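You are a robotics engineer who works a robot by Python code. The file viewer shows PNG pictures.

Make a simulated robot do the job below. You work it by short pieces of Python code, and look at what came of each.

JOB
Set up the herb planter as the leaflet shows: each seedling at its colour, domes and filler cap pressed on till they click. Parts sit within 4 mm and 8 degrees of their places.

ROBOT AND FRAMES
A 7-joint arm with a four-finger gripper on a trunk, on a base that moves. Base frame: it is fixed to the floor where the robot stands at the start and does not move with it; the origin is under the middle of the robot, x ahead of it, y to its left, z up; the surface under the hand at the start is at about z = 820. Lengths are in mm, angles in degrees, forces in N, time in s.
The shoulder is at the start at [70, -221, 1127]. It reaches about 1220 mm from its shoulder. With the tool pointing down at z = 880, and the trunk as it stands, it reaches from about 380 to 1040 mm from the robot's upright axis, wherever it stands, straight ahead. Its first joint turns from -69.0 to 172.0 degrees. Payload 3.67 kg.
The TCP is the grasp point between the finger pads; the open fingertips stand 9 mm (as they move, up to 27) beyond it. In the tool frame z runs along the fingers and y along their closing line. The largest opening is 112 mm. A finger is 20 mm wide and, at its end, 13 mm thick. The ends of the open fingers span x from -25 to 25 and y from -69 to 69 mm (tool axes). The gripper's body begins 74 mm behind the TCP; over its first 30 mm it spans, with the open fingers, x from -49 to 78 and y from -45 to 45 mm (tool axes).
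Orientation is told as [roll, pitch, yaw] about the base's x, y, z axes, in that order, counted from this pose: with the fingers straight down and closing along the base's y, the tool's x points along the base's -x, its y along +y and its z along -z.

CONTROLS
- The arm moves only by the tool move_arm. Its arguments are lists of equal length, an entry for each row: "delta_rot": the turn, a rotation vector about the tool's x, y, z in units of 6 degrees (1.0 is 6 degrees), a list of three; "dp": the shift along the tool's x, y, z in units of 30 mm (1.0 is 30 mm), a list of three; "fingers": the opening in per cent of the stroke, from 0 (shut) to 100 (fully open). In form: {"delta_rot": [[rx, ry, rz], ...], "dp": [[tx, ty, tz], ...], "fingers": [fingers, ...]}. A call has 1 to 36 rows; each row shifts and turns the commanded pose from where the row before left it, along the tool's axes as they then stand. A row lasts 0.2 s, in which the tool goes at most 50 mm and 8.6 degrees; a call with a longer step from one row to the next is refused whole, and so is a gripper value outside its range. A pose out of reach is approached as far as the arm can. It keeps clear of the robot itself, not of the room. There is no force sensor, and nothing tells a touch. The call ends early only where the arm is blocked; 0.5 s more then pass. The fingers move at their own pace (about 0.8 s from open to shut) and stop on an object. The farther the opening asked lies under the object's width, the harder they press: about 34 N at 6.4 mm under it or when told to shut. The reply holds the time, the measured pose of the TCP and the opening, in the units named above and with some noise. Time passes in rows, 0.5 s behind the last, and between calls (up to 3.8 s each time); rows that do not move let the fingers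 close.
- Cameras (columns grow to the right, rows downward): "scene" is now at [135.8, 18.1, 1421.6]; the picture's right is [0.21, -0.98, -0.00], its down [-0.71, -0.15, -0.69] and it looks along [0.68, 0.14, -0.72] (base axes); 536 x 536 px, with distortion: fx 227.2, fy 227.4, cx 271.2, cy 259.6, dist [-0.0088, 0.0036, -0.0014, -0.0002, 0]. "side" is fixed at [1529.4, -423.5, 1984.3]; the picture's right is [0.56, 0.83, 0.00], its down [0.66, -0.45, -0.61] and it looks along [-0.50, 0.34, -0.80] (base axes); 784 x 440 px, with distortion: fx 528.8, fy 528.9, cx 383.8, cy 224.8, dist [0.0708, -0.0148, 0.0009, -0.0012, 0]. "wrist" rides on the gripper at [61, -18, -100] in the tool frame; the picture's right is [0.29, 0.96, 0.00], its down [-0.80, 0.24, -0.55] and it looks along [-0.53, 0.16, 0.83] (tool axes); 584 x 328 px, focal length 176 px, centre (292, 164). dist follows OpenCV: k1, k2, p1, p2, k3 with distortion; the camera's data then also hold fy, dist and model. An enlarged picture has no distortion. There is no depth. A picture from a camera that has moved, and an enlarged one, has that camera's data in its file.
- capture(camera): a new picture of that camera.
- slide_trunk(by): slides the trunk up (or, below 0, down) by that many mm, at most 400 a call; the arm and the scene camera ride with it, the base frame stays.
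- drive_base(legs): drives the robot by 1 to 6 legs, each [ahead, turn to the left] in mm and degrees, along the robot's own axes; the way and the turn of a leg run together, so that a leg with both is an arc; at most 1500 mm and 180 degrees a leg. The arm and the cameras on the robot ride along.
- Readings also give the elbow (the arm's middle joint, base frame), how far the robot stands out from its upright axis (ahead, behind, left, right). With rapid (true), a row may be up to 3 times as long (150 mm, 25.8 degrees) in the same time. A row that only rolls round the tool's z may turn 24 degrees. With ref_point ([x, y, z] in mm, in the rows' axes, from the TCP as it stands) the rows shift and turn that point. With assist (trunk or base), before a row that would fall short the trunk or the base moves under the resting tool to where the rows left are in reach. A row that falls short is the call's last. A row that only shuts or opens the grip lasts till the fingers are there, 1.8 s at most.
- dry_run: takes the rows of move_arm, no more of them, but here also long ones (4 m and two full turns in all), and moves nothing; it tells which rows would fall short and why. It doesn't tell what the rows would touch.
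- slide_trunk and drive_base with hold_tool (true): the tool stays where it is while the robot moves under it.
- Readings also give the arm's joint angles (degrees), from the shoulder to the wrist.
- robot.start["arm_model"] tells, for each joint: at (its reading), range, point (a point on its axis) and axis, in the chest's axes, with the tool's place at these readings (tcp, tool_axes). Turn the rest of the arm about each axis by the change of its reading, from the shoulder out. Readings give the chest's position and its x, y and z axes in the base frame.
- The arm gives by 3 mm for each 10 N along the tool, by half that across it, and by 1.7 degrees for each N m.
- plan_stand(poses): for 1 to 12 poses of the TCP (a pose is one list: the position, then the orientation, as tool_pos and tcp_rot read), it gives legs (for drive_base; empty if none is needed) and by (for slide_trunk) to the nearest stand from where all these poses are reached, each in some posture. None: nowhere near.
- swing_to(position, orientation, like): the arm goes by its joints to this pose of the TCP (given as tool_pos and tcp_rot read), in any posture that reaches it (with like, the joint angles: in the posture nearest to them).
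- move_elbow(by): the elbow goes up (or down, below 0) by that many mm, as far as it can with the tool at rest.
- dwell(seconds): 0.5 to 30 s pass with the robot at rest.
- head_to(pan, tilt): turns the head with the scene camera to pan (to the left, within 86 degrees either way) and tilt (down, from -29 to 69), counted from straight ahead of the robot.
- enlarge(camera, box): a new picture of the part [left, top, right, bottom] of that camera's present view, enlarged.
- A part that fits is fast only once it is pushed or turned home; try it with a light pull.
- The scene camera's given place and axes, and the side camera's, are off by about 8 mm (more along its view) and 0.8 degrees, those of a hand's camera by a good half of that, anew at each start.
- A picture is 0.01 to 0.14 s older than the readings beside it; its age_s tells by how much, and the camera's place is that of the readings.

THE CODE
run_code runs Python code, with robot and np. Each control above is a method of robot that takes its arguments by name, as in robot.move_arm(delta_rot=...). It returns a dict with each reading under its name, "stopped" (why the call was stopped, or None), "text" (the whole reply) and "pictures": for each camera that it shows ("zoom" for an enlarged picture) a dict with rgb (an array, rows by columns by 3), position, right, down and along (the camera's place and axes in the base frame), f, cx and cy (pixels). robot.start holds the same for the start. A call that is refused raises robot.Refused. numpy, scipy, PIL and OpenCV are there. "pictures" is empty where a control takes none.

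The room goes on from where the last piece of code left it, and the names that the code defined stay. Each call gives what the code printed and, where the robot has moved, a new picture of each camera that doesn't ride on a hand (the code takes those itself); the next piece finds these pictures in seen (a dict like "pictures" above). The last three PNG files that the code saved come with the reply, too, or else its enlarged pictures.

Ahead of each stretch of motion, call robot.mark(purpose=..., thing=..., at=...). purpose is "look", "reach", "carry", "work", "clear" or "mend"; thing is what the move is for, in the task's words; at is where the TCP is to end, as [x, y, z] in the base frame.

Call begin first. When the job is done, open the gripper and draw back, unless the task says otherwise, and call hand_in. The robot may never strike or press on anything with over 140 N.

Request:
begin()

```text
The code runs in /workdir/runs/start0.
t: 0.0
tool_pos: [484.0, 233.9, 1130.8]
tcp_rot: [0.1, -0.1, 0.0]
width: 112.1
joint angles: [123.0, 6.5, 85.9, 106.7, 121.6, 81.1, -83.4]
elbow: [508.1, -244.8, 1411.7]
trunk travel left (down, up): [-575.0, 265.0]
robot x, y, heading: [-1.4, -2.9, 0.1]
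stands out: [594.0, 280.0, 312.0, 316.0]
chest position: [-0.3, 0.0, 1127.0]
chest axes: [[1.0, 0.0, -0.0002], [0.0, 1.0, 0.0001], [0.0002, -0.0001, 1.0]]
head pan, tilt: [12.1, 46.3]
at 0 s; pictures: scene, side
```

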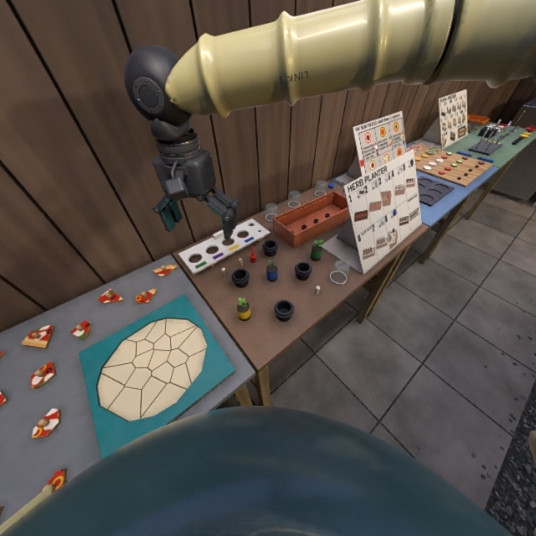

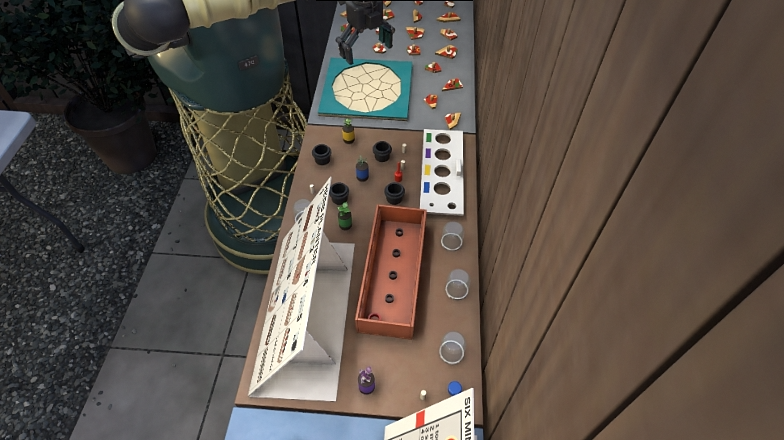

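```python
print(robot.start.keys())
print(robot.start['arm_model'])
for k,v in robot.start['pictures'].items():
    print(k,{a:b for a,b in v.items() if a!='rgb'})
r=robot.enlarge(camera='scene',box=[330,140,440,280])
print(r['text'])
print(r['pictures']['zoom']['rgb'].shape)
r=robot.enlarge(camera='scene',box=[170,170,360,330])
r=robot.enlarge(camera='side',box=[290,110,490,260])
```

```text
dict_keys(['stopped', 'text', 't', 'tool_pos', 'tcp_rot', 'width', 'joint angles', 'elbow', 'trunk travel left (down, up)', 'robot x, y, heading', 'stands out', 'chest position', 'chest axes', 'head pan, tilt', 'pictures', 'arm_model'])
{'at': [122.97, 6.46, 85.94, 106.75, 121.64, 81.12, -83.43], 'range': [[-66.0, 170.0], [-23.0, 147.0], [-147.0, 147.0], [2.0, 144.0], [-164.0, 164.0], [-115.0, 115.0], [-172.0, 172.0]], 'point': [[69.8, -136.0, 0.1], [69.8, -221.3, 0.1], [199.8, -238.9, 84.5], [508.1, -243.6, 281.5], [521.3, -86.3, 276.7], [484.4, 234.0, 226.3], [484.4, 234.0, 171.3]], 'axis': [[0.0, -1.0, 0.0001], [0.5444, -0.0001, -0.8388], [0.8335, -0.1125, 0.5409], [-0.5363, 0.0705, 0.8411], [-0.113, 0.9815, -0.1544], [-0.9934, -0.1144, -0.0002], [0.0002, 0.0, -1.0]], 'slides': [False, False, False, False, False, False, False], 'tcp': [484.5, 234.0, 4.8], 'tool_axes': [[-1.0, 0.0001, -0.0002], [0.0001, 1.0, 0.0], [0.0002, 0.0, -1.0]]}
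scene {'position': array([ 135.8,   18.1, 1421.6]), 'right': array([ 2.093e-01, -9.779e-01, -2.000e-04]), 'down': array([-0.7069, -0.1512, -0.6909]), 'along': array([ 0.6756,  0.1447, -0.7229]), 'f': 227.2, 'cx': 271.2, 'cy': 259.6, 'fy': 227.4, 'dist': array([-0.0088,  0.0036, -0.0014, -0.0002,  0.    ]), 'model': 'radial', 'age_s': 0.107}
wrist {'position': array([ 426.5,  215.2, 1230.9]), 'right': array([-0.2873,  0.9578, -0.0012]), 'down': array([0.7972, 0.2398, 0.5542]), 'along': array([ 0.531 ,  0.1582, -0.8324]), 'f': 175.7, 'cx': 292.0, 'cy': 164.0, 'age_s': 0.126}
side {'position': array([1529.4, -423.5, 1984.3]), 'right': array([0.5626, 0.8267, 0.    ]), 'down': array([ 0.6575, -0.4475, -0.6062]), 'along': array([-0.5011,  0.3411, -0.7953]), 'f': 528.8, 'cx': 383.8, 'cy': 224.8, 'fy': 528.9, 'dist': array([ 0.0708, -0.0148,  0.0009, -0.0012,  0.    ]), 'model': 'radial', 'age_s': 0.113}
3.82 times; it has an f, cx and cy of its own
(536, 536, 3)
at 0 s; pictures: 002_zoom.png, 003_zoom.png, 004_zoom.png
```

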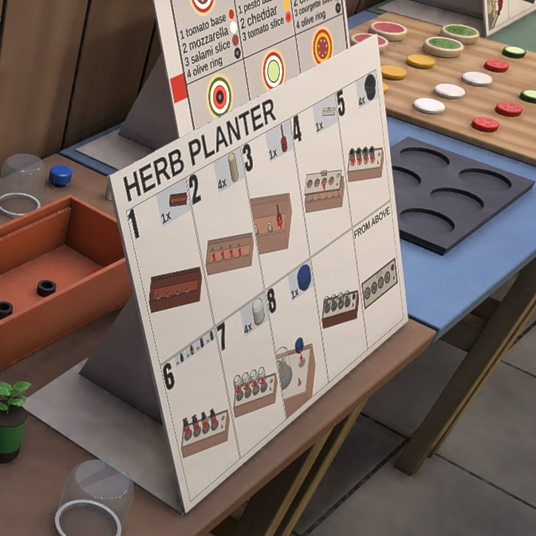

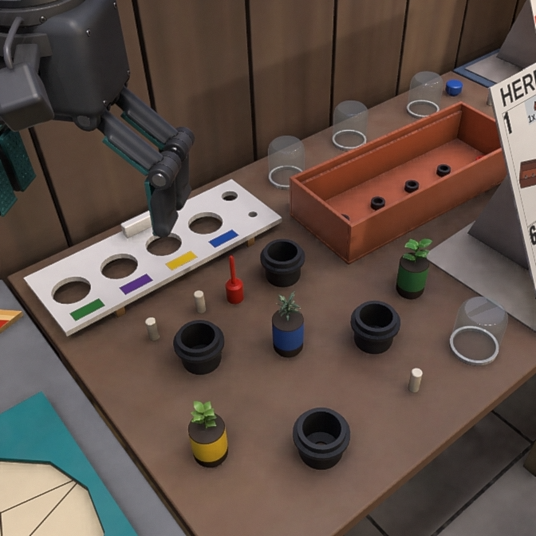

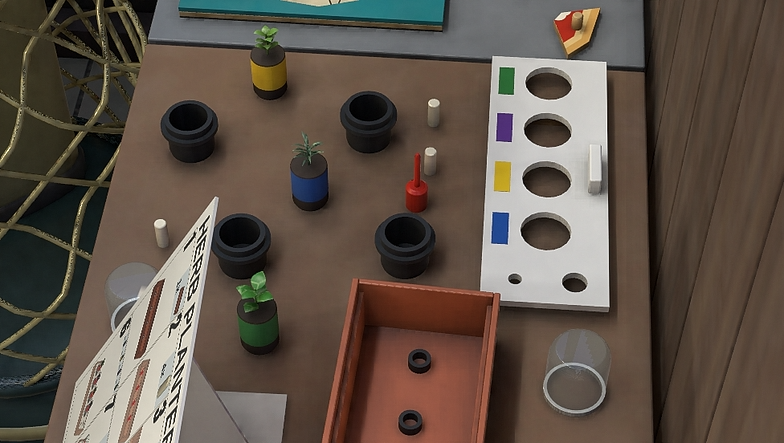

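```python
r=robot.enlarge(camera='scene',box=[342,170,392,230])
r=robot.enlarge(camera='scene',box=[372,148,426,208])
r=robot.enlarge(camera='scene',box=[350,205,410,275])
```

```text
at 0 s; pictures: 005_zoom.png, 006_zoom.png, 007_zoom.png
```

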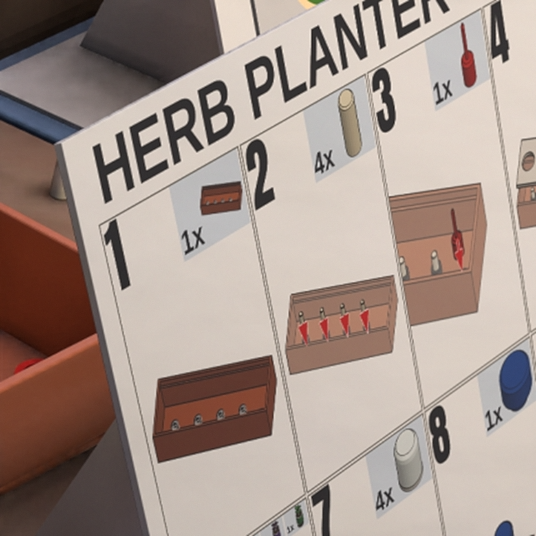

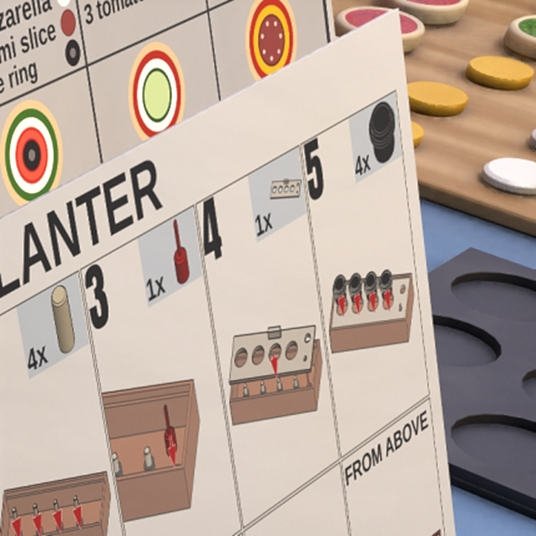

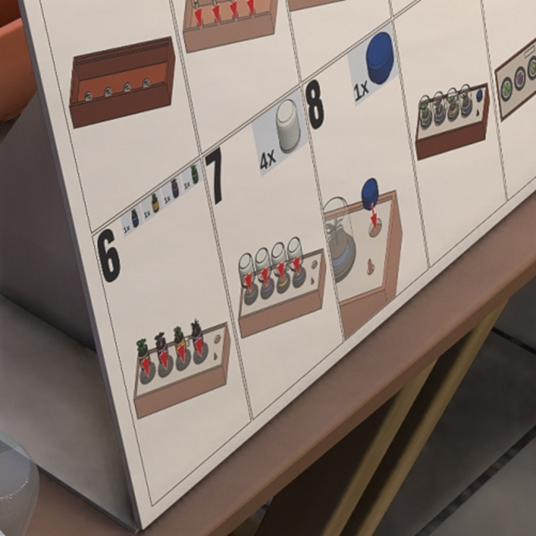

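```python
r=robot.enlarge(camera='scene',box=[385,195,430,250])
r=robot.enlarge(camera='side',box=[330,190,490,350])
r=robot.enlarge(camera='side',box=[330,300,490,420])
```

```text
at 0 s; pictures: 008_zoom.png, 009_zoom.png, 010_zoom.png
```

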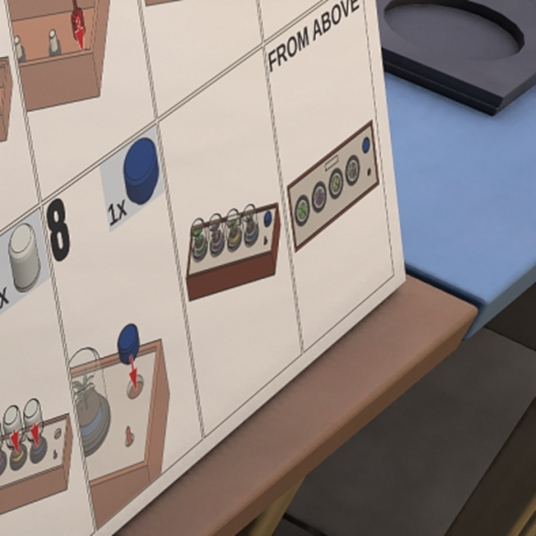

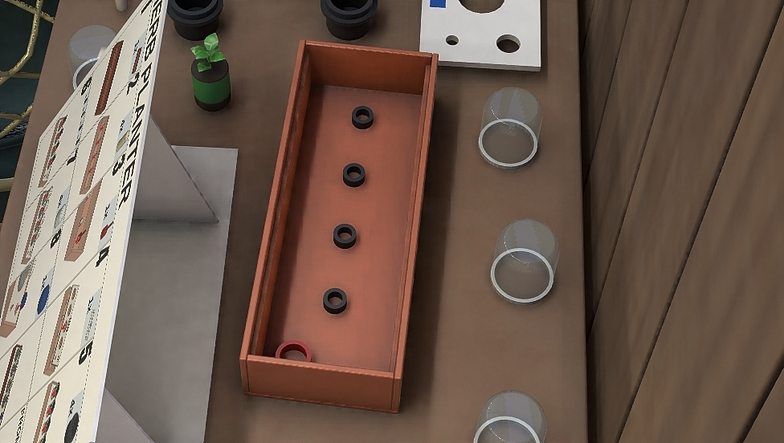

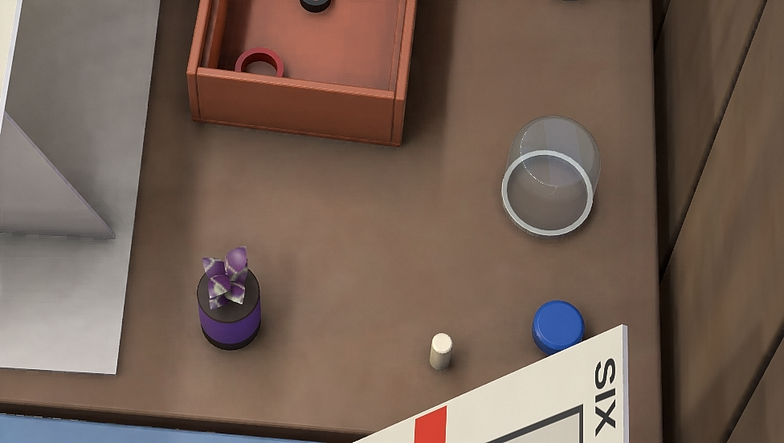

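```python
import cv2, pickle
from PIL import Image
from scipy.spatial.transform import Rotation as Rot
def ray(p,u,v):
    fy=p.get('fy',p['f'])
    if 'dist' in p and p['dist'] is not None:
        K=np.array([[p['f'],0,p['cx']],[0,fy,p['cy']],[0,0,1]])
        x,y=cv2.undistortPoints(np.array([[[u,v]]],float),K,np.array(p['dist']))[0,0]
    else:
        x,y=(u-p['cx'])/p['f'],(v-p['cy'])/fy
    d=np.array(p['along'])+x*np.array(p['right'])+y*np.array(p['down'])
    return d/np.linalg.norm(d)
def onz(p,u,v,z):
    d=ray(p,u,v); o=np.array(p['position']); return o+d*(z-o[2])/d[2]
def proj(p,X):
    X=np.atleast_2d(X)-np.array(p['position'])
    c=np.stack([X@p['right'],X@p['down'],X@p['along']],1)
    x=c[:,0]/c[:,2];y=c[:,1]/c[:,2]
    if 'dist' in p and p['dist'] is not None:
        k1,k2,p1,p2,k3=p['dist'];r2=x*x+y*y;k=1+k1*r2+k2*r2**2+k3*r2**3
        x,y=x*k+2*p1*x*y+p2*(r2+2*x*x), y*k+p1*(r2+2*y*y)+2*p2*x*y
    return np.stack([p['cx']+p['f']*x,p['cy']+p.get('fy',p['f'])*y],1)
def tri(obs):
    A=np.zeros((3,3));b=np.zeros(3)
    for p,u,v in obs:
        d=ray(p,u,v);M=np.eye(3)-np.outer(d,d);A+=M;b+=M@p['position']
    X=np.linalg.solve(A,b)
    return X,[float(np.linalg.norm(np.cross(X-p['position'],ray(p,u,v)))) for p,u,v in obs]
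def save(img,name): Image.fromarray(np.asarray(img).astype(np.uint8)).save(name)
def zoom(cam,box):
    return robot.enlarge(camera=cam,box=[float(b) for b in box])['pictures']['zoom']
def cap(cam): return robot.capture(camera=cam)['pictures'][cam]
np.set_printoptions(precision=1,suppress=True)
w0=cap('wrist'); save(w0['rgb'],'w0.png')
z=zoom('scene',[170,170,360,330]); 
print({a:b for a,b in z.items() if a!='rgb'})
import os; print(os.listdir('.'))
```

```text
{'position': array([ 135.8,   18.1, 1421.6]), 'right': array([ 0.2, -1. , -0. ]), 'down': array([-0.7, -0.2, -0.7]), 'along': array([ 0.7,  0.1, -0.7]), 'f': 639.0, 'cx': 285.4, 'cy': 294.6, 'age_s': 0.107}
['now.json', '.link', '.new', '.mark', '.shown', 'printed.txt', 'w0.png', 'pics']
at 0 s; pictures: w0.png
```

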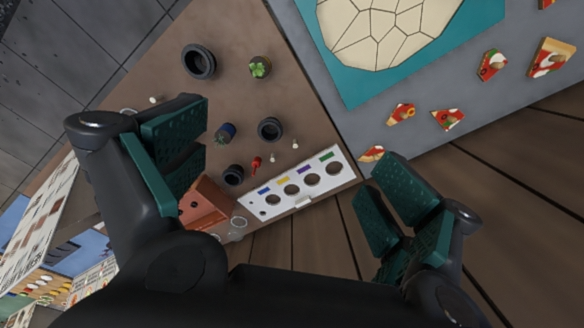

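```python
z=zoom('wrist',[60,70,260,240]); 
z=zoom('wrist',[330,130,500,300]); 
z=zoom('scene',[140,140,260,260]);
```

```text
at 0 s; pictures: 013_zoom.png, 014_zoom.png, 015_zoom.png
```

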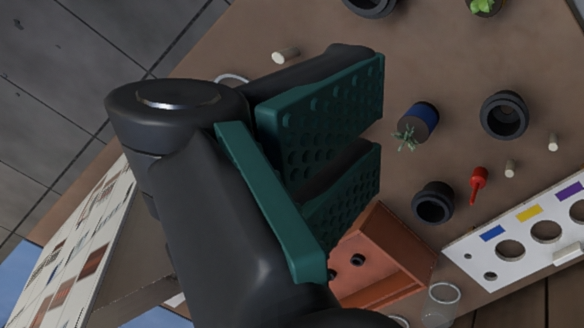

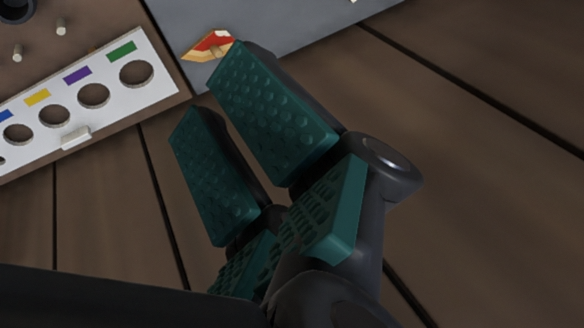

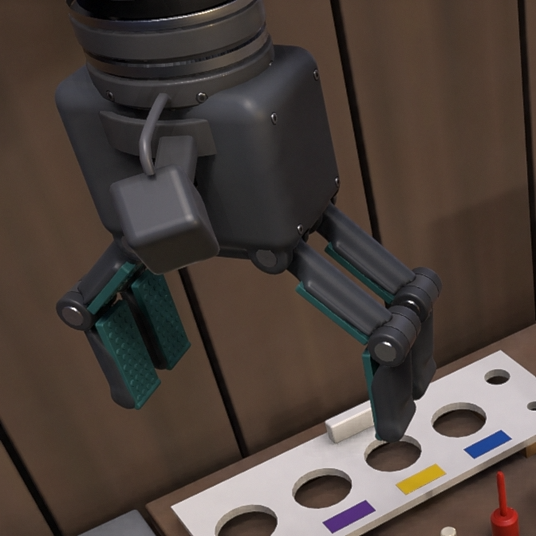

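```python
z=zoom('side',[320,0,420,75]); 
zw1=zoom('wrist',[170,30,370,230]); 
```

```text
at 0 s; pictures: 016_zoom.png, 017_zoom.png
```

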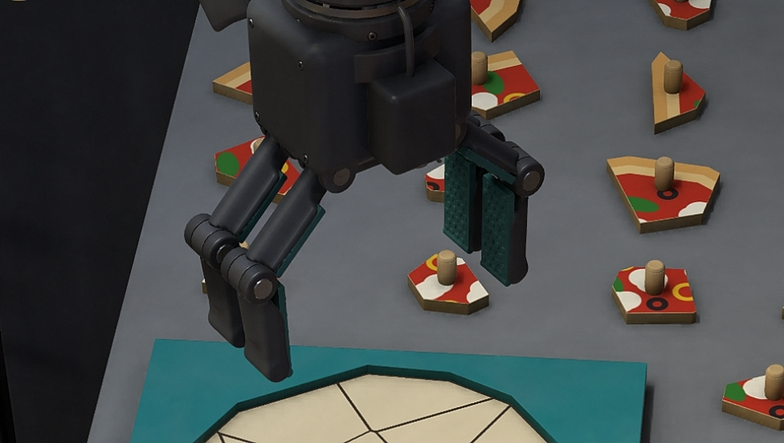

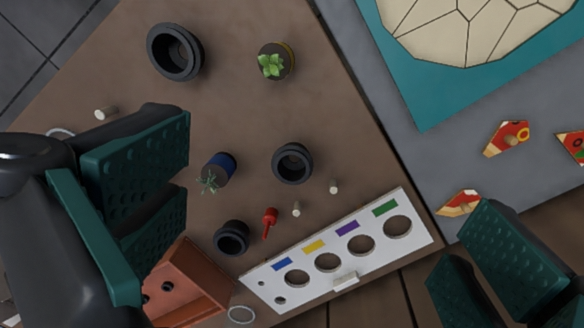

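```python
sc0=robot.start['pictures']['scene']; sd0=robot.start['pictures']['side']
pts={'yellow':(348,140),'potA':(321,161),'potB':(382,158),'potC':(340,199),'potD':(394,199),'blue':(362,177),'green':(345,225),'purple':(366,388),
'w1':(404,152),'w2':(403,168),'w3':(312,192),'w4':(423,398),'float':(398,179),'cap':(455,390),'d1':(452,241),'d2':(457,290),'d3':(451,354),'d4':(300,214),
's1':(399,233),'s2':(396,254),'s3':(393,276),'s4':(389,299),'ring':(374,319),'tabNL':(307,125),'tabFL':(476,133),'tabNR':(234,406),'tabFR':(482,418),
'leafL':(354,244),'leafR':(337,401),'leafFR':(249,398)}
for k,(u,v) in pts.items(): print(k,onz(sd0,u,v,820))
print(tri([(sc0,351,233),(sd0,330,178)]))
print(tri([(sc0,343,184),(sd0,330,178)]),tri([(sc0,413,149),(sd0,302,353)]))
```

```text
yellow [455.1 171.6 820. ]
potA [486.6  55.3 820. ]
potB [580.2 216.  820. ]
potC [648.   24.3 820. ]
potD [735.2 152.6 820. ]
blue [611.8 122.8 820. ]
green [736.  -13.2 820. ]
purple [1151.4 -214.   820. ]
w1 [597.2 286.6 820. ]
w2 [650.5 244.8 820. ]
w3 [579.8 -29.  820. ]
w4 [1240.6 -122.3  820. ]
float [678.4 206.7 820. ]
cap [1266.2  -52.8  820. ]
d1 [945.  197.3 820. ]
d2 [1070.9  112.3  820. ]
d3 [1195.6   -7.3  820. ]
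d4 [632. -97. 820.]
s1 [842.5  94.4 820. ]
s2 [894.6  47.8 820. ]
s3 [946.2   2.2 820. ]
s4 [995.7 -44.4 820. ]
ring [1020.5 -105.8  820. ]
tabNL [322.8  98.9 820. ]
tabFL [657.4 524.6 820. ]
tabNR [1021.6 -470.9  820. ]
tabFR [1345.3  -42.9  820. ]
leafL [804.4 -27.  820. ]
leafR [1139.5 -282.   820. ]
leafFR [1024.2 -437.   820. ]
(array([702.2, -66.9, 998. ]), [38.12187094702843, 38.1218709470285])
(array([ 787.5,  -62.1, 1091.3]), [4.011179260880092, 4.011179260880042]) (array([1122.1, -321.1, 1090.2]), [1.4500659330727679, 1.4500659330725825])
at 0 s; pictures: none, as the robot has not moved
```

```python
import time
SIZE={'scene':(536,536),'side':(784,440),'wrist':(584,328)}
def mosaic(cam,box,s=6.0):
    W,H=SIZE[cam]; tw,th=W/s,H/s
    l,t,r,b=box
    nx=max(1,int(np.ceil((r-l-tw)/(tw*0.9)))+1); ny=max(1,int(np.ceil((b-t-th)/(th*0.9)))+1)
    xs=np.linspace(l,max(l,r-tw),nx); ys=np.linspace(t,max(t,b-th),ny)
    tiles=[zoom(cam,[x,y,x+tw,y+th]) for y in ys for x in xs]
    f=np.median([z['f'] for z in tiles])
    x0=min(-z['cx']/z['f'] for z in tiles);x1=max((z['rgb'].shape[1]-z['cx'])/z['f'] for z in tiles)
    y0=min(-z['cy']/z['f'] for z in tiles);y1=max((z['rgb'].shape[0]-z['cy'])/z['f'] for z in tiles)
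    MW,MH=int((x1-x0)*f),int((y1-y0)*f); cx,cy=-x0*f,-y0*f
    acc=np.zeros((MH,MW,3),np.float32);ws=np.zeros((MH,MW),np.float32)
    for z in tiles:
        k=f/z['f'];M=np.array([[k,0,cx-k*z['cx']],[0,k,cy-k*z['cy']]])
        h,w=z['rgb'].shape[:2]
        wt=np.outer(np.minimum(np.arange(h),np.arange(h)[::-1]).clip(0,20),np.minimum(np.arange(w),np.arange(w)[::-1]).clip(0,20)).astype(np.float32)
        ww=cv2.warpAffine(wt,M,(MW,MH))
        acc+=cv2.warpAffine(z['rgb'].astype(np.float32),M,(MW,MH),flags=cv2.INTER_CUBIC,borderMode=cv2.BORDER_REPLICATE)*ww[...,None];ws+=ww
    out={k:np.mean([z[k] for z in tiles],0) for k in('position','right','down','along')}
    out.update(f=f,cx=cx,cy=cy,rgb=(acc/np.maximum(ws,1e-6)[...,None]).clip(0,255).astype(np.uint8),cam=cam)
    return out
t0=time.time()
SD0=mosaic('side',[240,50,490,425]); print(time.time()-t0,SD0['rgb'].shape,SD0['f'])
SC0=mosaic('scene',[165,135,430,380]); print(time.time()-t0,SC0['rgb'].shape,SC0['f'])
WR0=mosaic('wrist',[130,20,470,260]); print(time.time()-t0,WR0['rgb'].shape,WR0['f'])
save(SD0['rgb'],'a.png');save(SC0['rgb'],'b.png');save(WR0['rgb'],'c.png')
print(open('now.json').read()[:1500])
```

```text
25.913286447525024 (2245, 1499, 3) 3185.8
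38.88824200630188 (1471, 1593, 3) 1357.55
53.74960279464722 (1439, 2039, 3) 1053.8
{"scene": "pics/001_scene", "side": "pics/001_side"}
at 0 s; pictures: b.png
```

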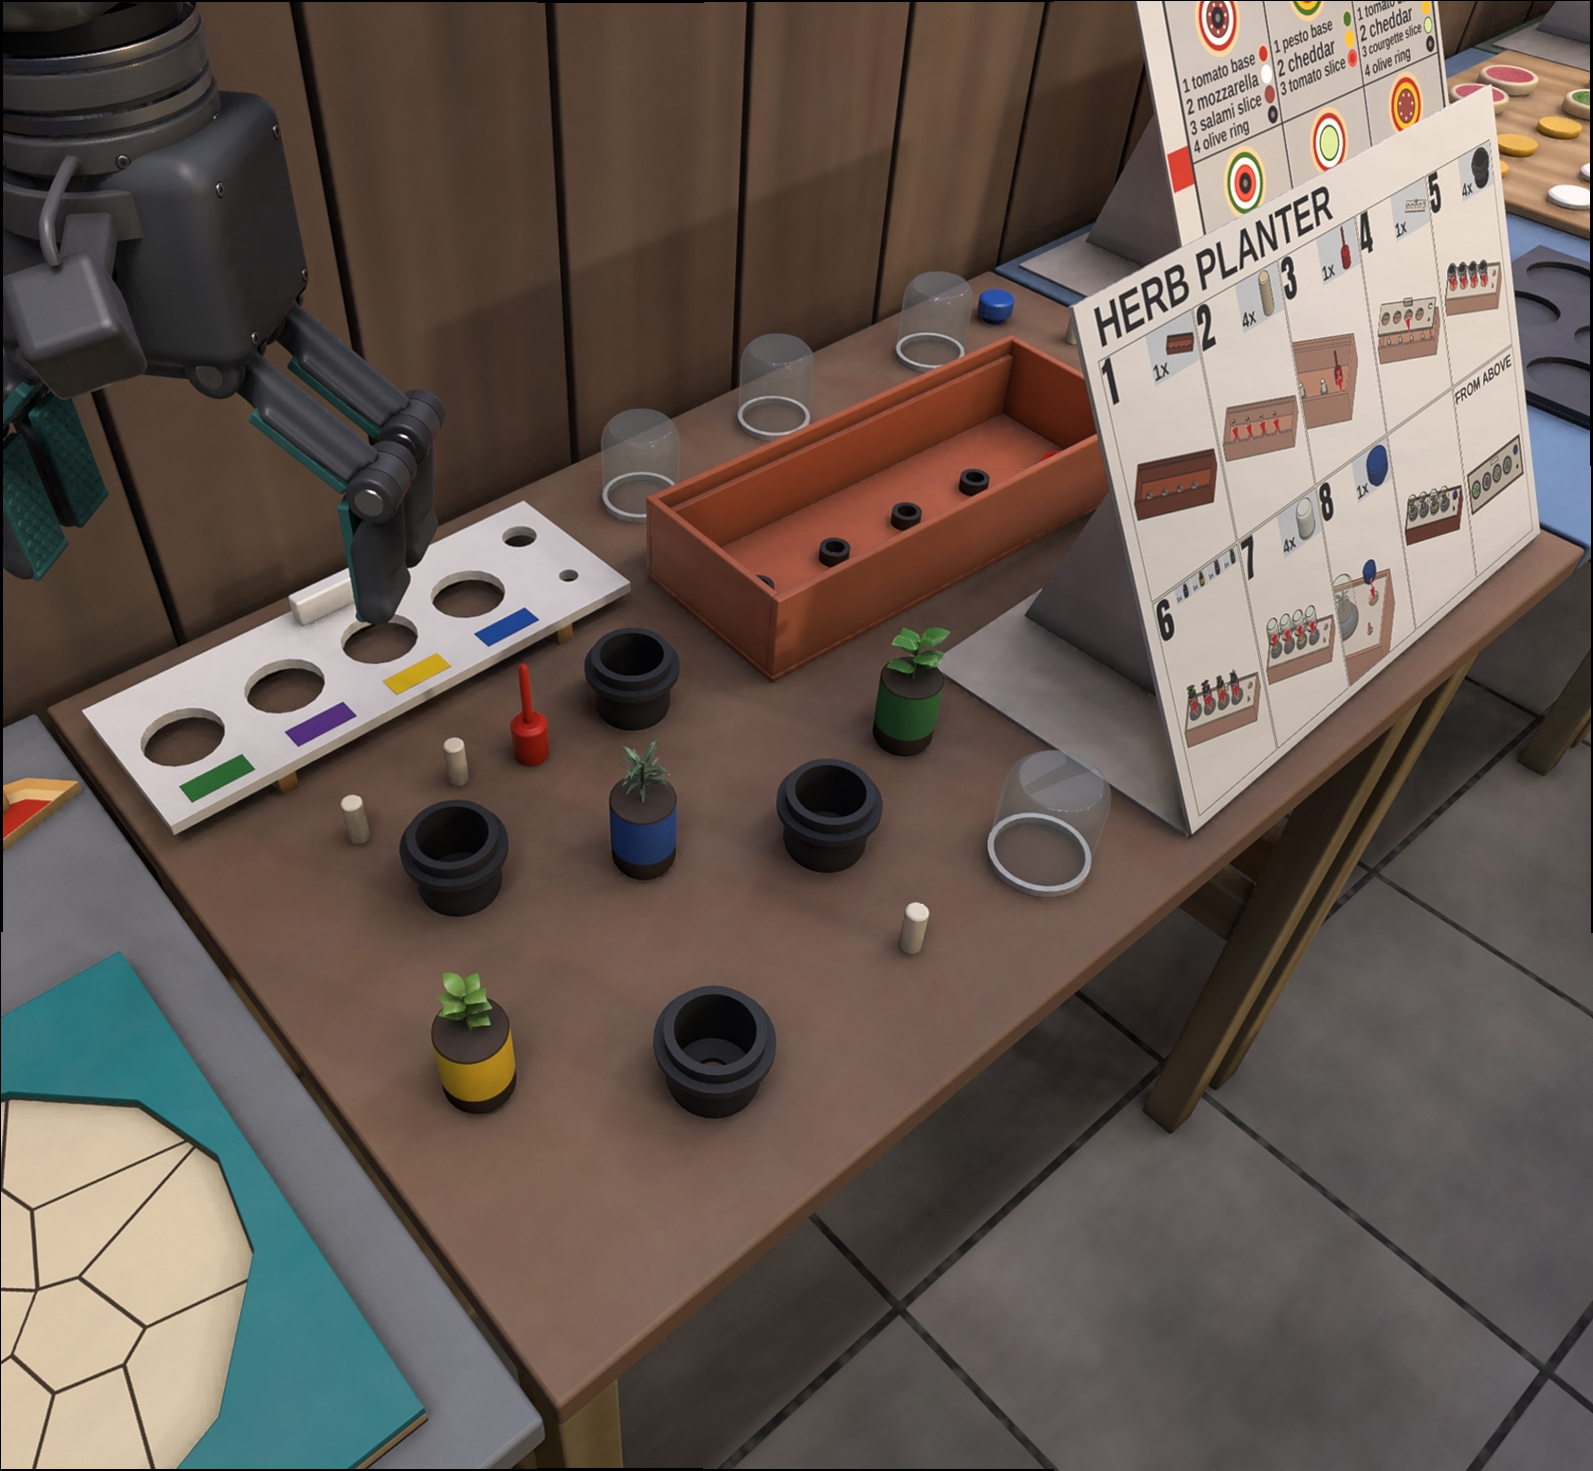

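View /workdir/runs/start0/a.png

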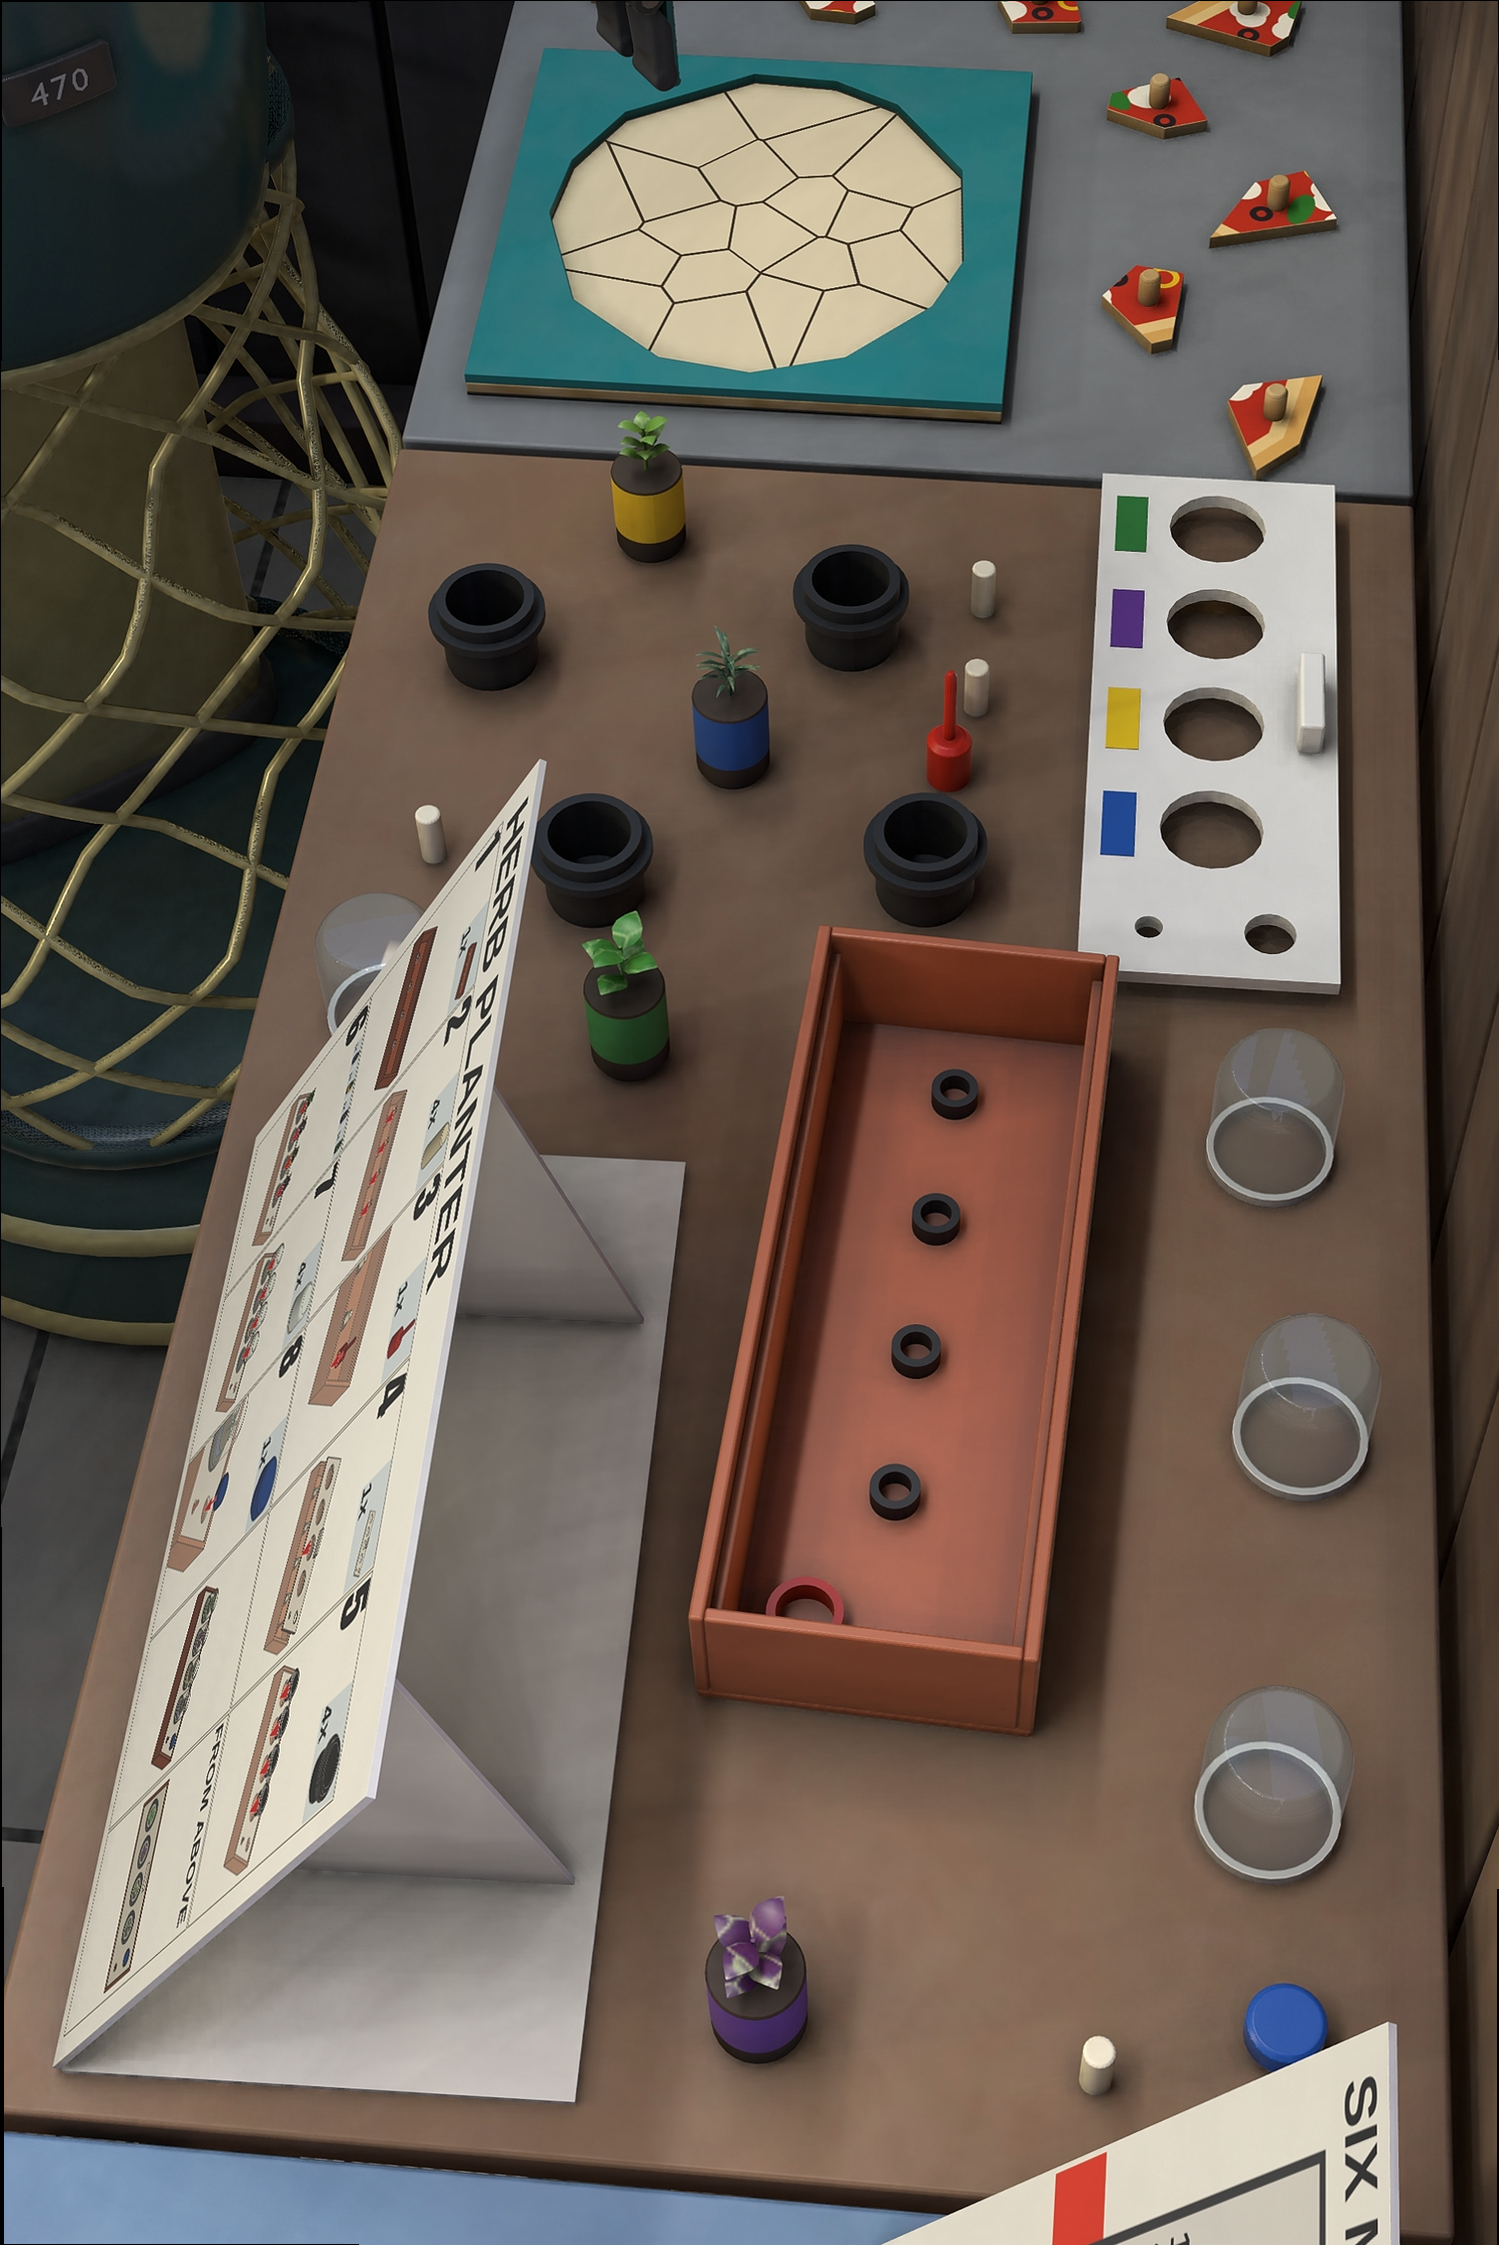

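View /workdir/runs/start0/c.png

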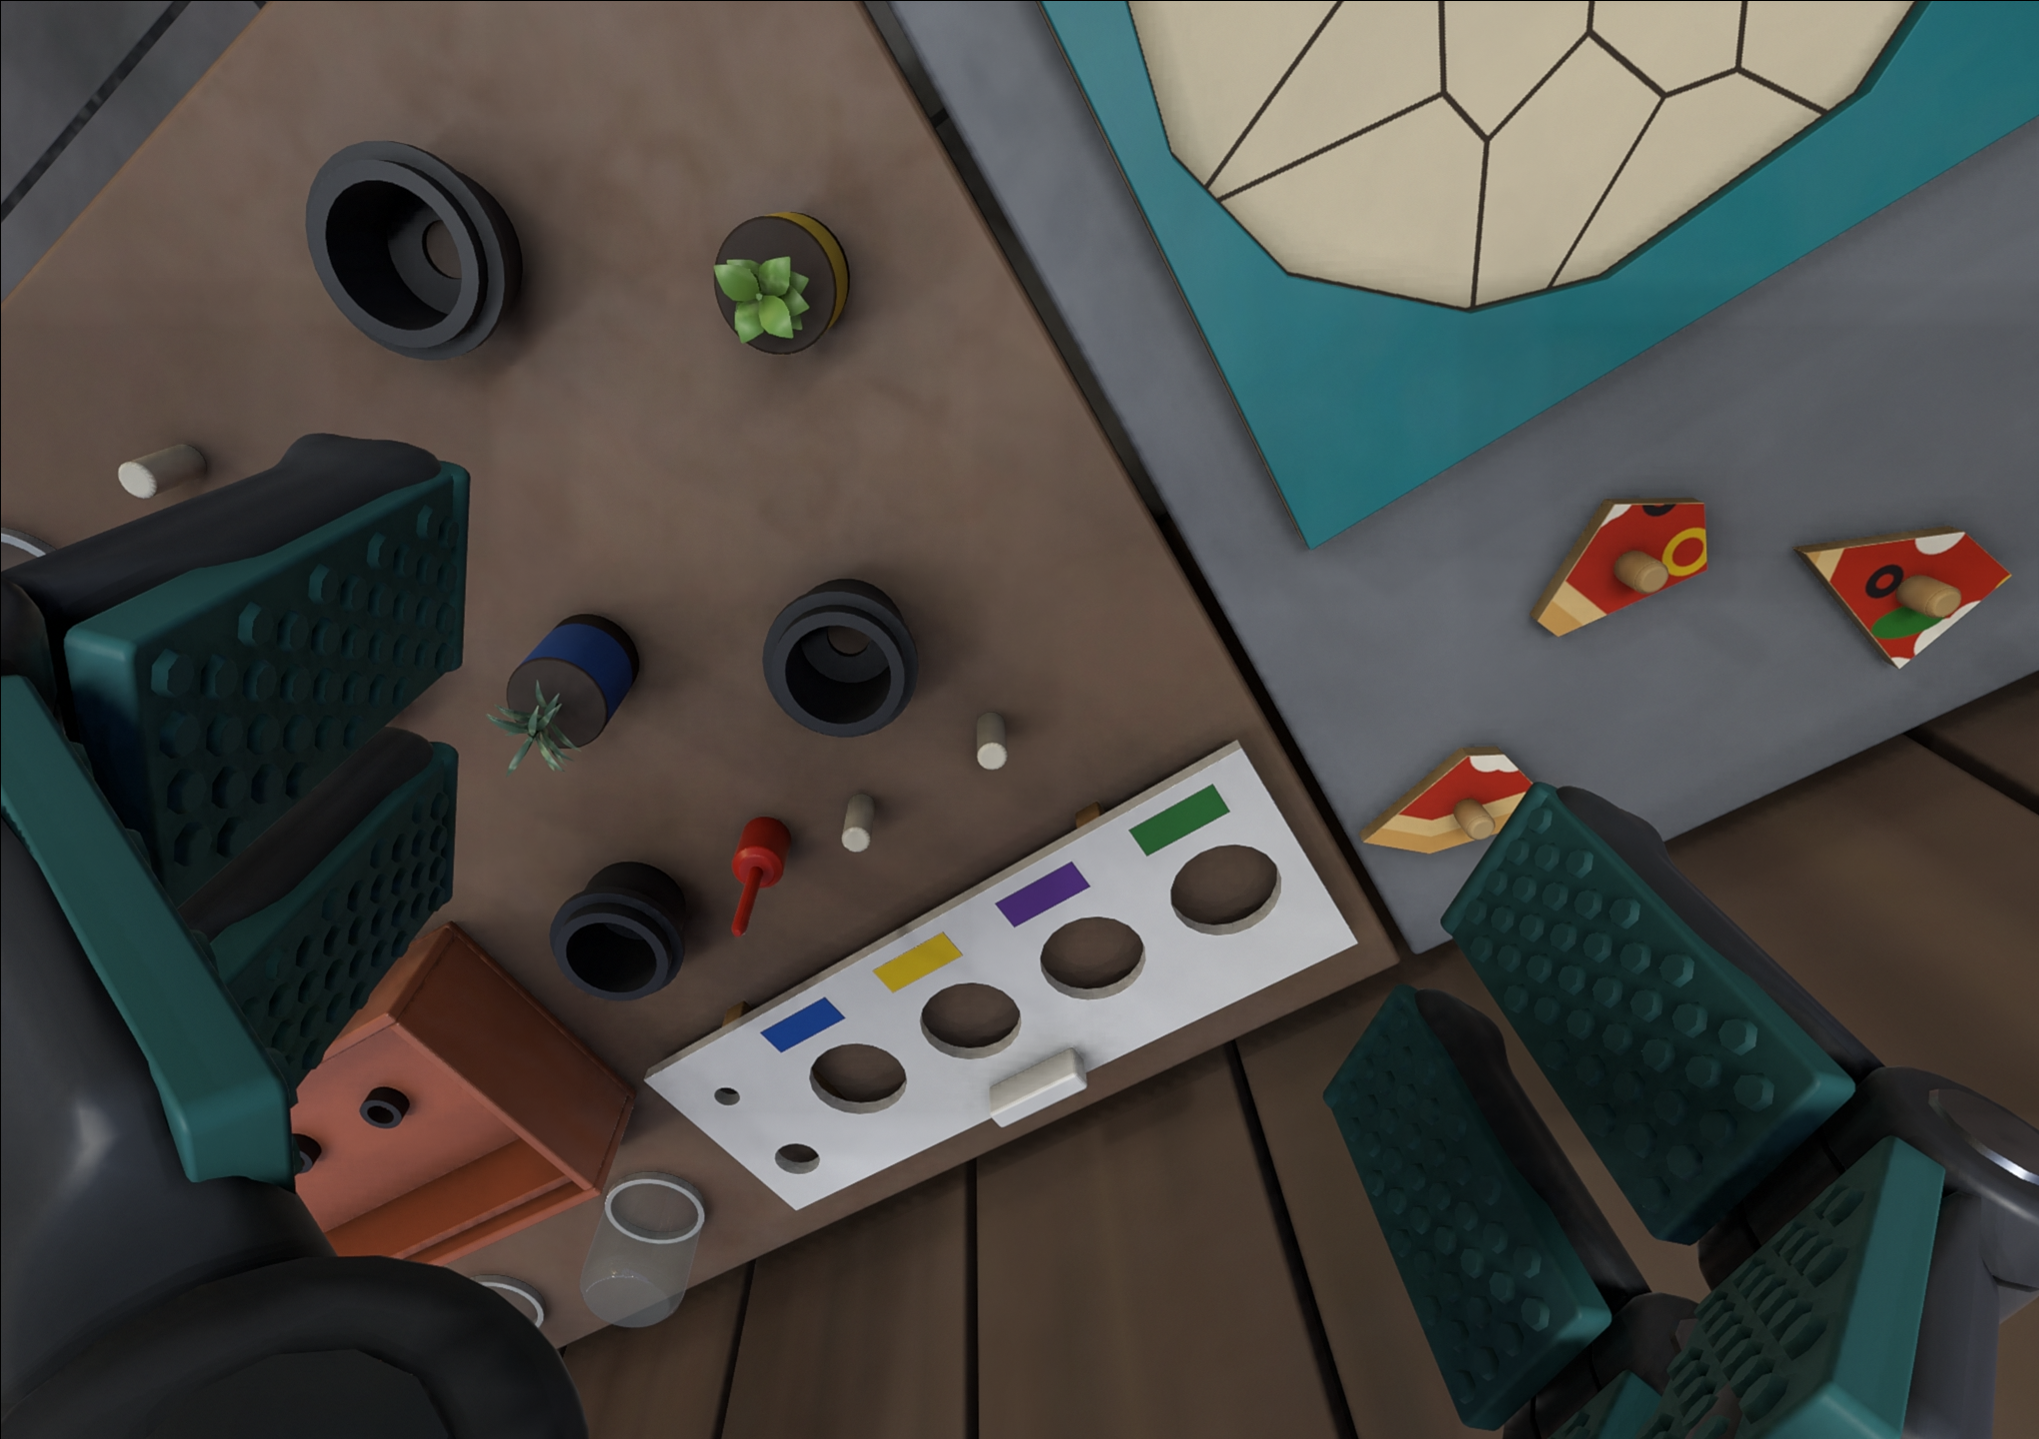

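```python
from scipy.optimize import least_squares
np.set_printoptions(precision=2,suppress=True)
PICS={'SD0':SD0,'SC0':SC0,'WR0':WR0}
OBS={
'dk_nl':{'SD0':(1102,474),'SC0':(173,826),'WR0':(1240,749)},
'dk_fl':{'SD0':(1335,485),'SC0':(83,712),'WR0':(1357,942)},
'dk_fr':{'SD0':(1340,985),'SC0':(523,502),'WR0':(797,1209)},
'dk_nr':{'SC0':(630,583),'WR0':(645,1080)},
'hs':{'SD0':(1148.5,927),'SC0':(568.5,575),'WR0':(727,1096)},
'hf':{'SD0':(1270,934),'SC0':(519,536),'WR0':(797,1158)},
'lg':{'SD0':(1131.5,524),'SC0':(217.5,778),'WR0':(1179.5,820)},
'lp':{'SD0':(1127.5,619),'SC0':(321,724),'WR0':(1043,894)},
'ly':{'SD0':(1123,718),'SC0':(417.5,674),'WR0':(918,962)},
'lb':{'SD0':(1118.5,823.5),'SC0':(506.5,626.5),'WR0':(803,1025)},
'w1':{'SD0':(984,570),'SC0':(352,804),'WR0':(992,755)},
'w2':{'SD0':(977,668),'SC0':(454,746),'WR0':(856,837)},
'w3':{'SD0':(428,815),'SC0':(917,912),'WR0':(137,479)},
'pb1':{'SD0':(1003,403),'SC0':(121,952),'WR0':(1310,547)},
'pb2':{'SD0':(465,375),'SC0':(427,1412)},
'j1':{'SD0':(823,291),'SC0':(33,1209),'WR0':(1444,93)},
'j2':{'SD0':(858,284),'WR0':(1488,139)},
'j3':{'SD0':(849,244),'WR0':(1590,34)},
'j4':{'SD0':(901,230),'WR0':(1664,96)},
'j5':{'SD0':(913,208),'WR0':(1738,70)},
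'j6':{'SD0':(748,291),'SC0':(80,1276)},
'j7':{'SD0':(674,303),'SC0':(146,1327)},
'j8':{'SD0':(761,272),'SC0':(37,1288)},
's1':{'SD0':(955,1087),'WR0':(381,1111)},
's2':{'SD0':(936,1212),'SC0':(834,548)},
's3':{'SD0':(917,1344),'SC0':(906,512)},
's4':{'SD0':(895,1485),'SC0':(974,479)},
'd1':{'SD0':(1270,1149),'SC0':(641,495),'WR0':(654,1210)},
'd2':{'SD0':(1301,1437),'SC0':(774,416)},
'd3':{'SD0':(1269,1811),'SC0':(930,351)},
'cap':{'SD0':(1286,2020),'SC0':(996,299)},
'lf1':{'SD0':(541,760),'SC0':(1072,306)},
'lf2':{'SD0':(368,1797),'SC0':(1492,87)},
}
def corr(p,e):
    # e: shift(3) and rotvec deg(3) in the camera's own axes
    R=np.stack([p['right'],p['down'],p['along']],1)
    U,_,Vt=np.linalg.svd(R);R=U@Vt
    R2=R@Rot.from_rotvec(np.radians(e[3:6])).as_matrix()
    q=dict(p);q['position']=np.array(p['position'])+R@e[:3];q['right'],q['down'],q['along']=R2.T
    return q
CAL={'side':np.zeros(6),'scene':np.zeros(6),'wrist':np.zeros(6)}
SIG={'side':np.array([5,5,8,.5,.5,.5]),'scene':np.array([5,5,8,.5,.5,.5]),'wrist':np.array([2.5,2.5,4,.3,.3,.3])}
names=list(OBS)
X0=np.array([tri([(PICS[k],*uv) for k,uv in OBS[n].items()])[0] for n in names])
cams=['side','scene','wrist']
flat=[['dk_nl','dk_fl','dk_fr','dk_nr','hs','hf','lg','lp','ly','lb'],['w1','w2','w3'],['j%d'%i for i in range(1,9)],['s1','s2','s3','s4'],['d1','d2','d3'],['pb1','pb2'],['lf1','lf2']]
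def res(x):
    e={c:x[6*i:6*i+6] for i,c in enumerate(cams)};X=x[18:].reshape(-1,3)
    P={k:corr(p,e[p['cam']]) for k,p in PICS.items()}
    r=[e[c]/SIG[c] for c in cams]
    for n,Xn in zip(names,X):
        for k,uv in OBS[n].items(): r.append((proj(P[k],Xn)[0]-uv)/1.0)
    for g in flat:
        zz=X[[names.index(n) for n in g],2]; r.append((zz-zz.mean())/0.2)
    return np.concatenate(r)
s=least_squares(res,np.r_[np.zeros(18),X0.ravel()],loss='soft_l1')
print(s.cost,s.x[:18].reshape(3,6))
X=s.x[18:].reshape(-1,3)
for i,c in enumerate(cams): CAL[c]=s.x[6*i:6*i+6]
P={k:corr(p,CAL[p['cam']]) for k,p in PICS.items()}
for n,Xn in zip(names,X): print(n,Xn,[ (proj(P[k],Xn)[0]-uv).round(1).tolist() for k,uv in OBS[n].items()])
PT=dict(zip(names,X))
```

```text
145.79016817776613 [[ 1.54 -3.83 -6.13 -0.32 -0.05  0.4 ]
 [ 0.9  -4.69 11.52  0.51  0.07  0.97]
 [-0.17 -1.82  0.46  0.37  0.36  0.12]]
dk_nl [580.38 376.86 847.44] [[0.4, -0.1], [-0.4, -0.9], [-0.5, -0.8]]
dk_fl [655.72 470.27 847.41] [[-0.9, 0.2], [-0.6, -1.5], [0.1, 0.1]]
dk_fr [911.24 262.26 847.35] [[0.2, -1.3], [0.2, -0.5], [-0.6, 0.2]]
dk_nr [835.61 169.67 847.43] [[-0.5, -0.2], [-0.3, -0.1]]
hs [835.14 210.93 847.47] [[0.4, -0.0], [0.3, 1.0], [-0.1, 0.1]]
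hf [870.4  254.31 847.47] [[0.2, 0.1], [0.3, 1.1], [0.2, 0.2]]
lg [618.67 366.77 847.45] [[0.3, -0.1], [0.1, 0.0], [-0.1, -0.2]]
lp [671.4  323.82 847.43] [[0.2, -0.3], [0.1, 0.2], [-0.2, 0.1]]
ly [723.99 280.83 847.48] [[0.2, 0.3], [-0.3, 0.3], [-0.2, -0.2]]
lb [776.99 237.95 847.5 ] [[0.6, 0.2], [0.2, 0.8], [-0.1, -0.3]]
w1 [608.37 280.43 854.81] [[-0.0, -0.1], [0.3, -0.4], [0.2, -0.2]]
w2 [661.59 237.54 854.84] [[-0.4, 0.2], [0.0, 0.4], [0.2, 0.5]]
w3 [591.31 -31.36 854.84] [[0.7, 0.1], [-0.1, 0.4], [-0.4, -0.0]]
pb1 [500.06 370.85 838.89] [[-1.4, 2.0], [0.1, 0.5], [1.0, 0.7]]
pb2 [314.56 146.53 838.82] [[-2.2, -0.1], [-0.5, -0.6]]
j1 [364.22 348.04 834.53] [[0.8, -0.3], [0.3, 0.2], [-0.1, -0.1]]
j2 [370.45 367.11 834.53] [[0.5, -0.1], [-0.2, -0.2]]
j3 [339.17 382.15 834.53] [[0.0, 0.0], [-0.0, -0.0]]
j4 [345.53 412.76 834.51] [[-0.8, -0.0], [0.2, 0.3]]
j5 [333.64 429.98 834.52] [[0.1, -0.3], [-0.1, -0.0]]
j6 [340.25 312.99 834.51] [[-0.9, 0.2], [-0.5, -0.5]]
j7 [325.28 274.54 834.51] [[0.1, -0.3], [0.2, -0.0]]
j8 [331.47 328.33 834.56] [[0.5, 0.3], [0.1, 0.4]]
s1 [896.6   56.7  842.24] [[-0.4, 92.6], [31.2, -1.4]]
s2 [905.62  40.36 842.02] [[0.1, -0.5], [0.6, -0.6]]
s3 [955.98  -5.25 842.04] [[-0.0, -0.2], [0.2, -0.5]]
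s4 [1006.07  -51.47  842.01] [[0.1, -0.4], [0.5, -0.9]]
d1 [956.75 186.2  831.04] [[-0.5, -0.1], [-0.0, -0.0], [0.3, 1.1]]
d2 [1079.03  104.2   831.09] [[-0.1, 0.2], [-0.4, 0.1]]
d3 [1200.63  -11.11  831.1 ] [[-0.1, 0.2], [-0.4, 0.3]]
cap [1271.64  -62.21  845.86] [[0.2, -0.1], [0.5, 0.2]]
lf1 [ 787.04  -63.48 1091.31] [[0.8, -0.2], [1.1, 0.6]]
lf2 [1117.07 -323.52 1091.28] [[-0.6, 0.1], [-1.7, -0.6]]
at 0 s; pictures: none, as the robot has not moved
```

```python
OBS['s2']['WR0']=OBS['s1'].pop('WR0')
X0=np.array([PT[n] for n in names]); X0[names.index('s1')]=[855,86,842]
s=least_squares(res,np.r_[np.zeros(18),X0.ravel()],loss='soft_l1')
print(s.cost,s.x[:18].reshape(3,6))
X=s.x[18:].reshape(-1,3)
for i,c in enumerate(cams): CAL[c]=s.x[6*i:6*i+6]
PT=dict(zip(names,X))
for n in ['dk_nl','w1','w3','s1','s2','s4','d1','cap','j1']: print(n,PT[n])
def Rtool(rpy): return Rot.from_euler('xyz',rpy,degrees=True).as_matrix()@np.diag([-1.,1,-1])
st=robot.start; R0=Rtool(st['tcp_rot']); p0=np.array(st['tool_pos'])
print(R0.T@(WR0['position']-p0), R0.T@WR0['right'],R0.T@WR0['down'],R0.T@WR0['along'])
for nm,q in (('raw',WR0),('cal',corr(WR0,CAL['wrist']))):
    print(nm)
    for x in (25,5,-5,-25):
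        print([proj(q,p0+R0@np.array([x,y,9]))[0] for y in(-56,56)])
for i in range(3):
    r=robot.capture(camera='wrist'); print(r.keys(), r['pictures']['wrist']['position'],r['pictures']['wrist']['along']*100)
```

```text
21.141797780628856 [[ 1.02 -3.82 -5.92 -0.32 -0.03  0.39]
 [ 2.12 -4.87 12.54  0.53  0.02  1.03]
 [ 0.17 -1.67  0.58  0.33  0.23  0.08]]
dk_nl [580.86 376.15 847.97]
w1 [608.8  279.86 855.29]
w3 [591.71 -31.8  855.32]
s1 [855.27  86.14 841.48]
s2 [905.36  40.06 841.47]
s4 [1005.85  -51.6   841.46]
d1 [956.99 185.63 831.42]
cap [1271.49  -62.43  845.73]
j1 [365.02 347.34 835.2 ]
[  57.33  -18.53 -100.23] [0.29 0.96 0.  ] [-0.8   0.24 -0.55] [-0.53  0.16  0.83]
raw
[array([508.96, 414.78]), array([1519.91,  717.59])]
[array([498.74, 605.89]), array([1428.98,  858.4 ])]
[array([494.31, 688.6 ]), array([1388.84,  920.56])]
[array([486.55, 833.61]), array([1317.27, 1031.39])]
cal
[array([500.01, 436.53]), array([1515.08,  737.4 ])]
[array([489.89, 626.86]), array([1424.61,  877.4 ])]
[array([485.51, 709.29]), array([1384.62,  939.27])]
[array([477.82, 853.91]), array([1313.27, 1049.67])]
dict_keys(['stopped', 'text', 'taken', 'pictures']) [ 426.5  215.2 1230.9] [ 53.1   15.82 -83.24]
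dict_keys(['stopped', 'text', 'taken', 'pictures']) [ 426.5  215.2 1230.9] [ 53.1   15.82 -83.24]
dict_keys(['stopped', 'text', 'taken', 'pictures']) [ 426.5  215.2 1230.9] [ 53.1   15.82 -83.24]
at 0 s; pictures: none, as the robot has not moved
```

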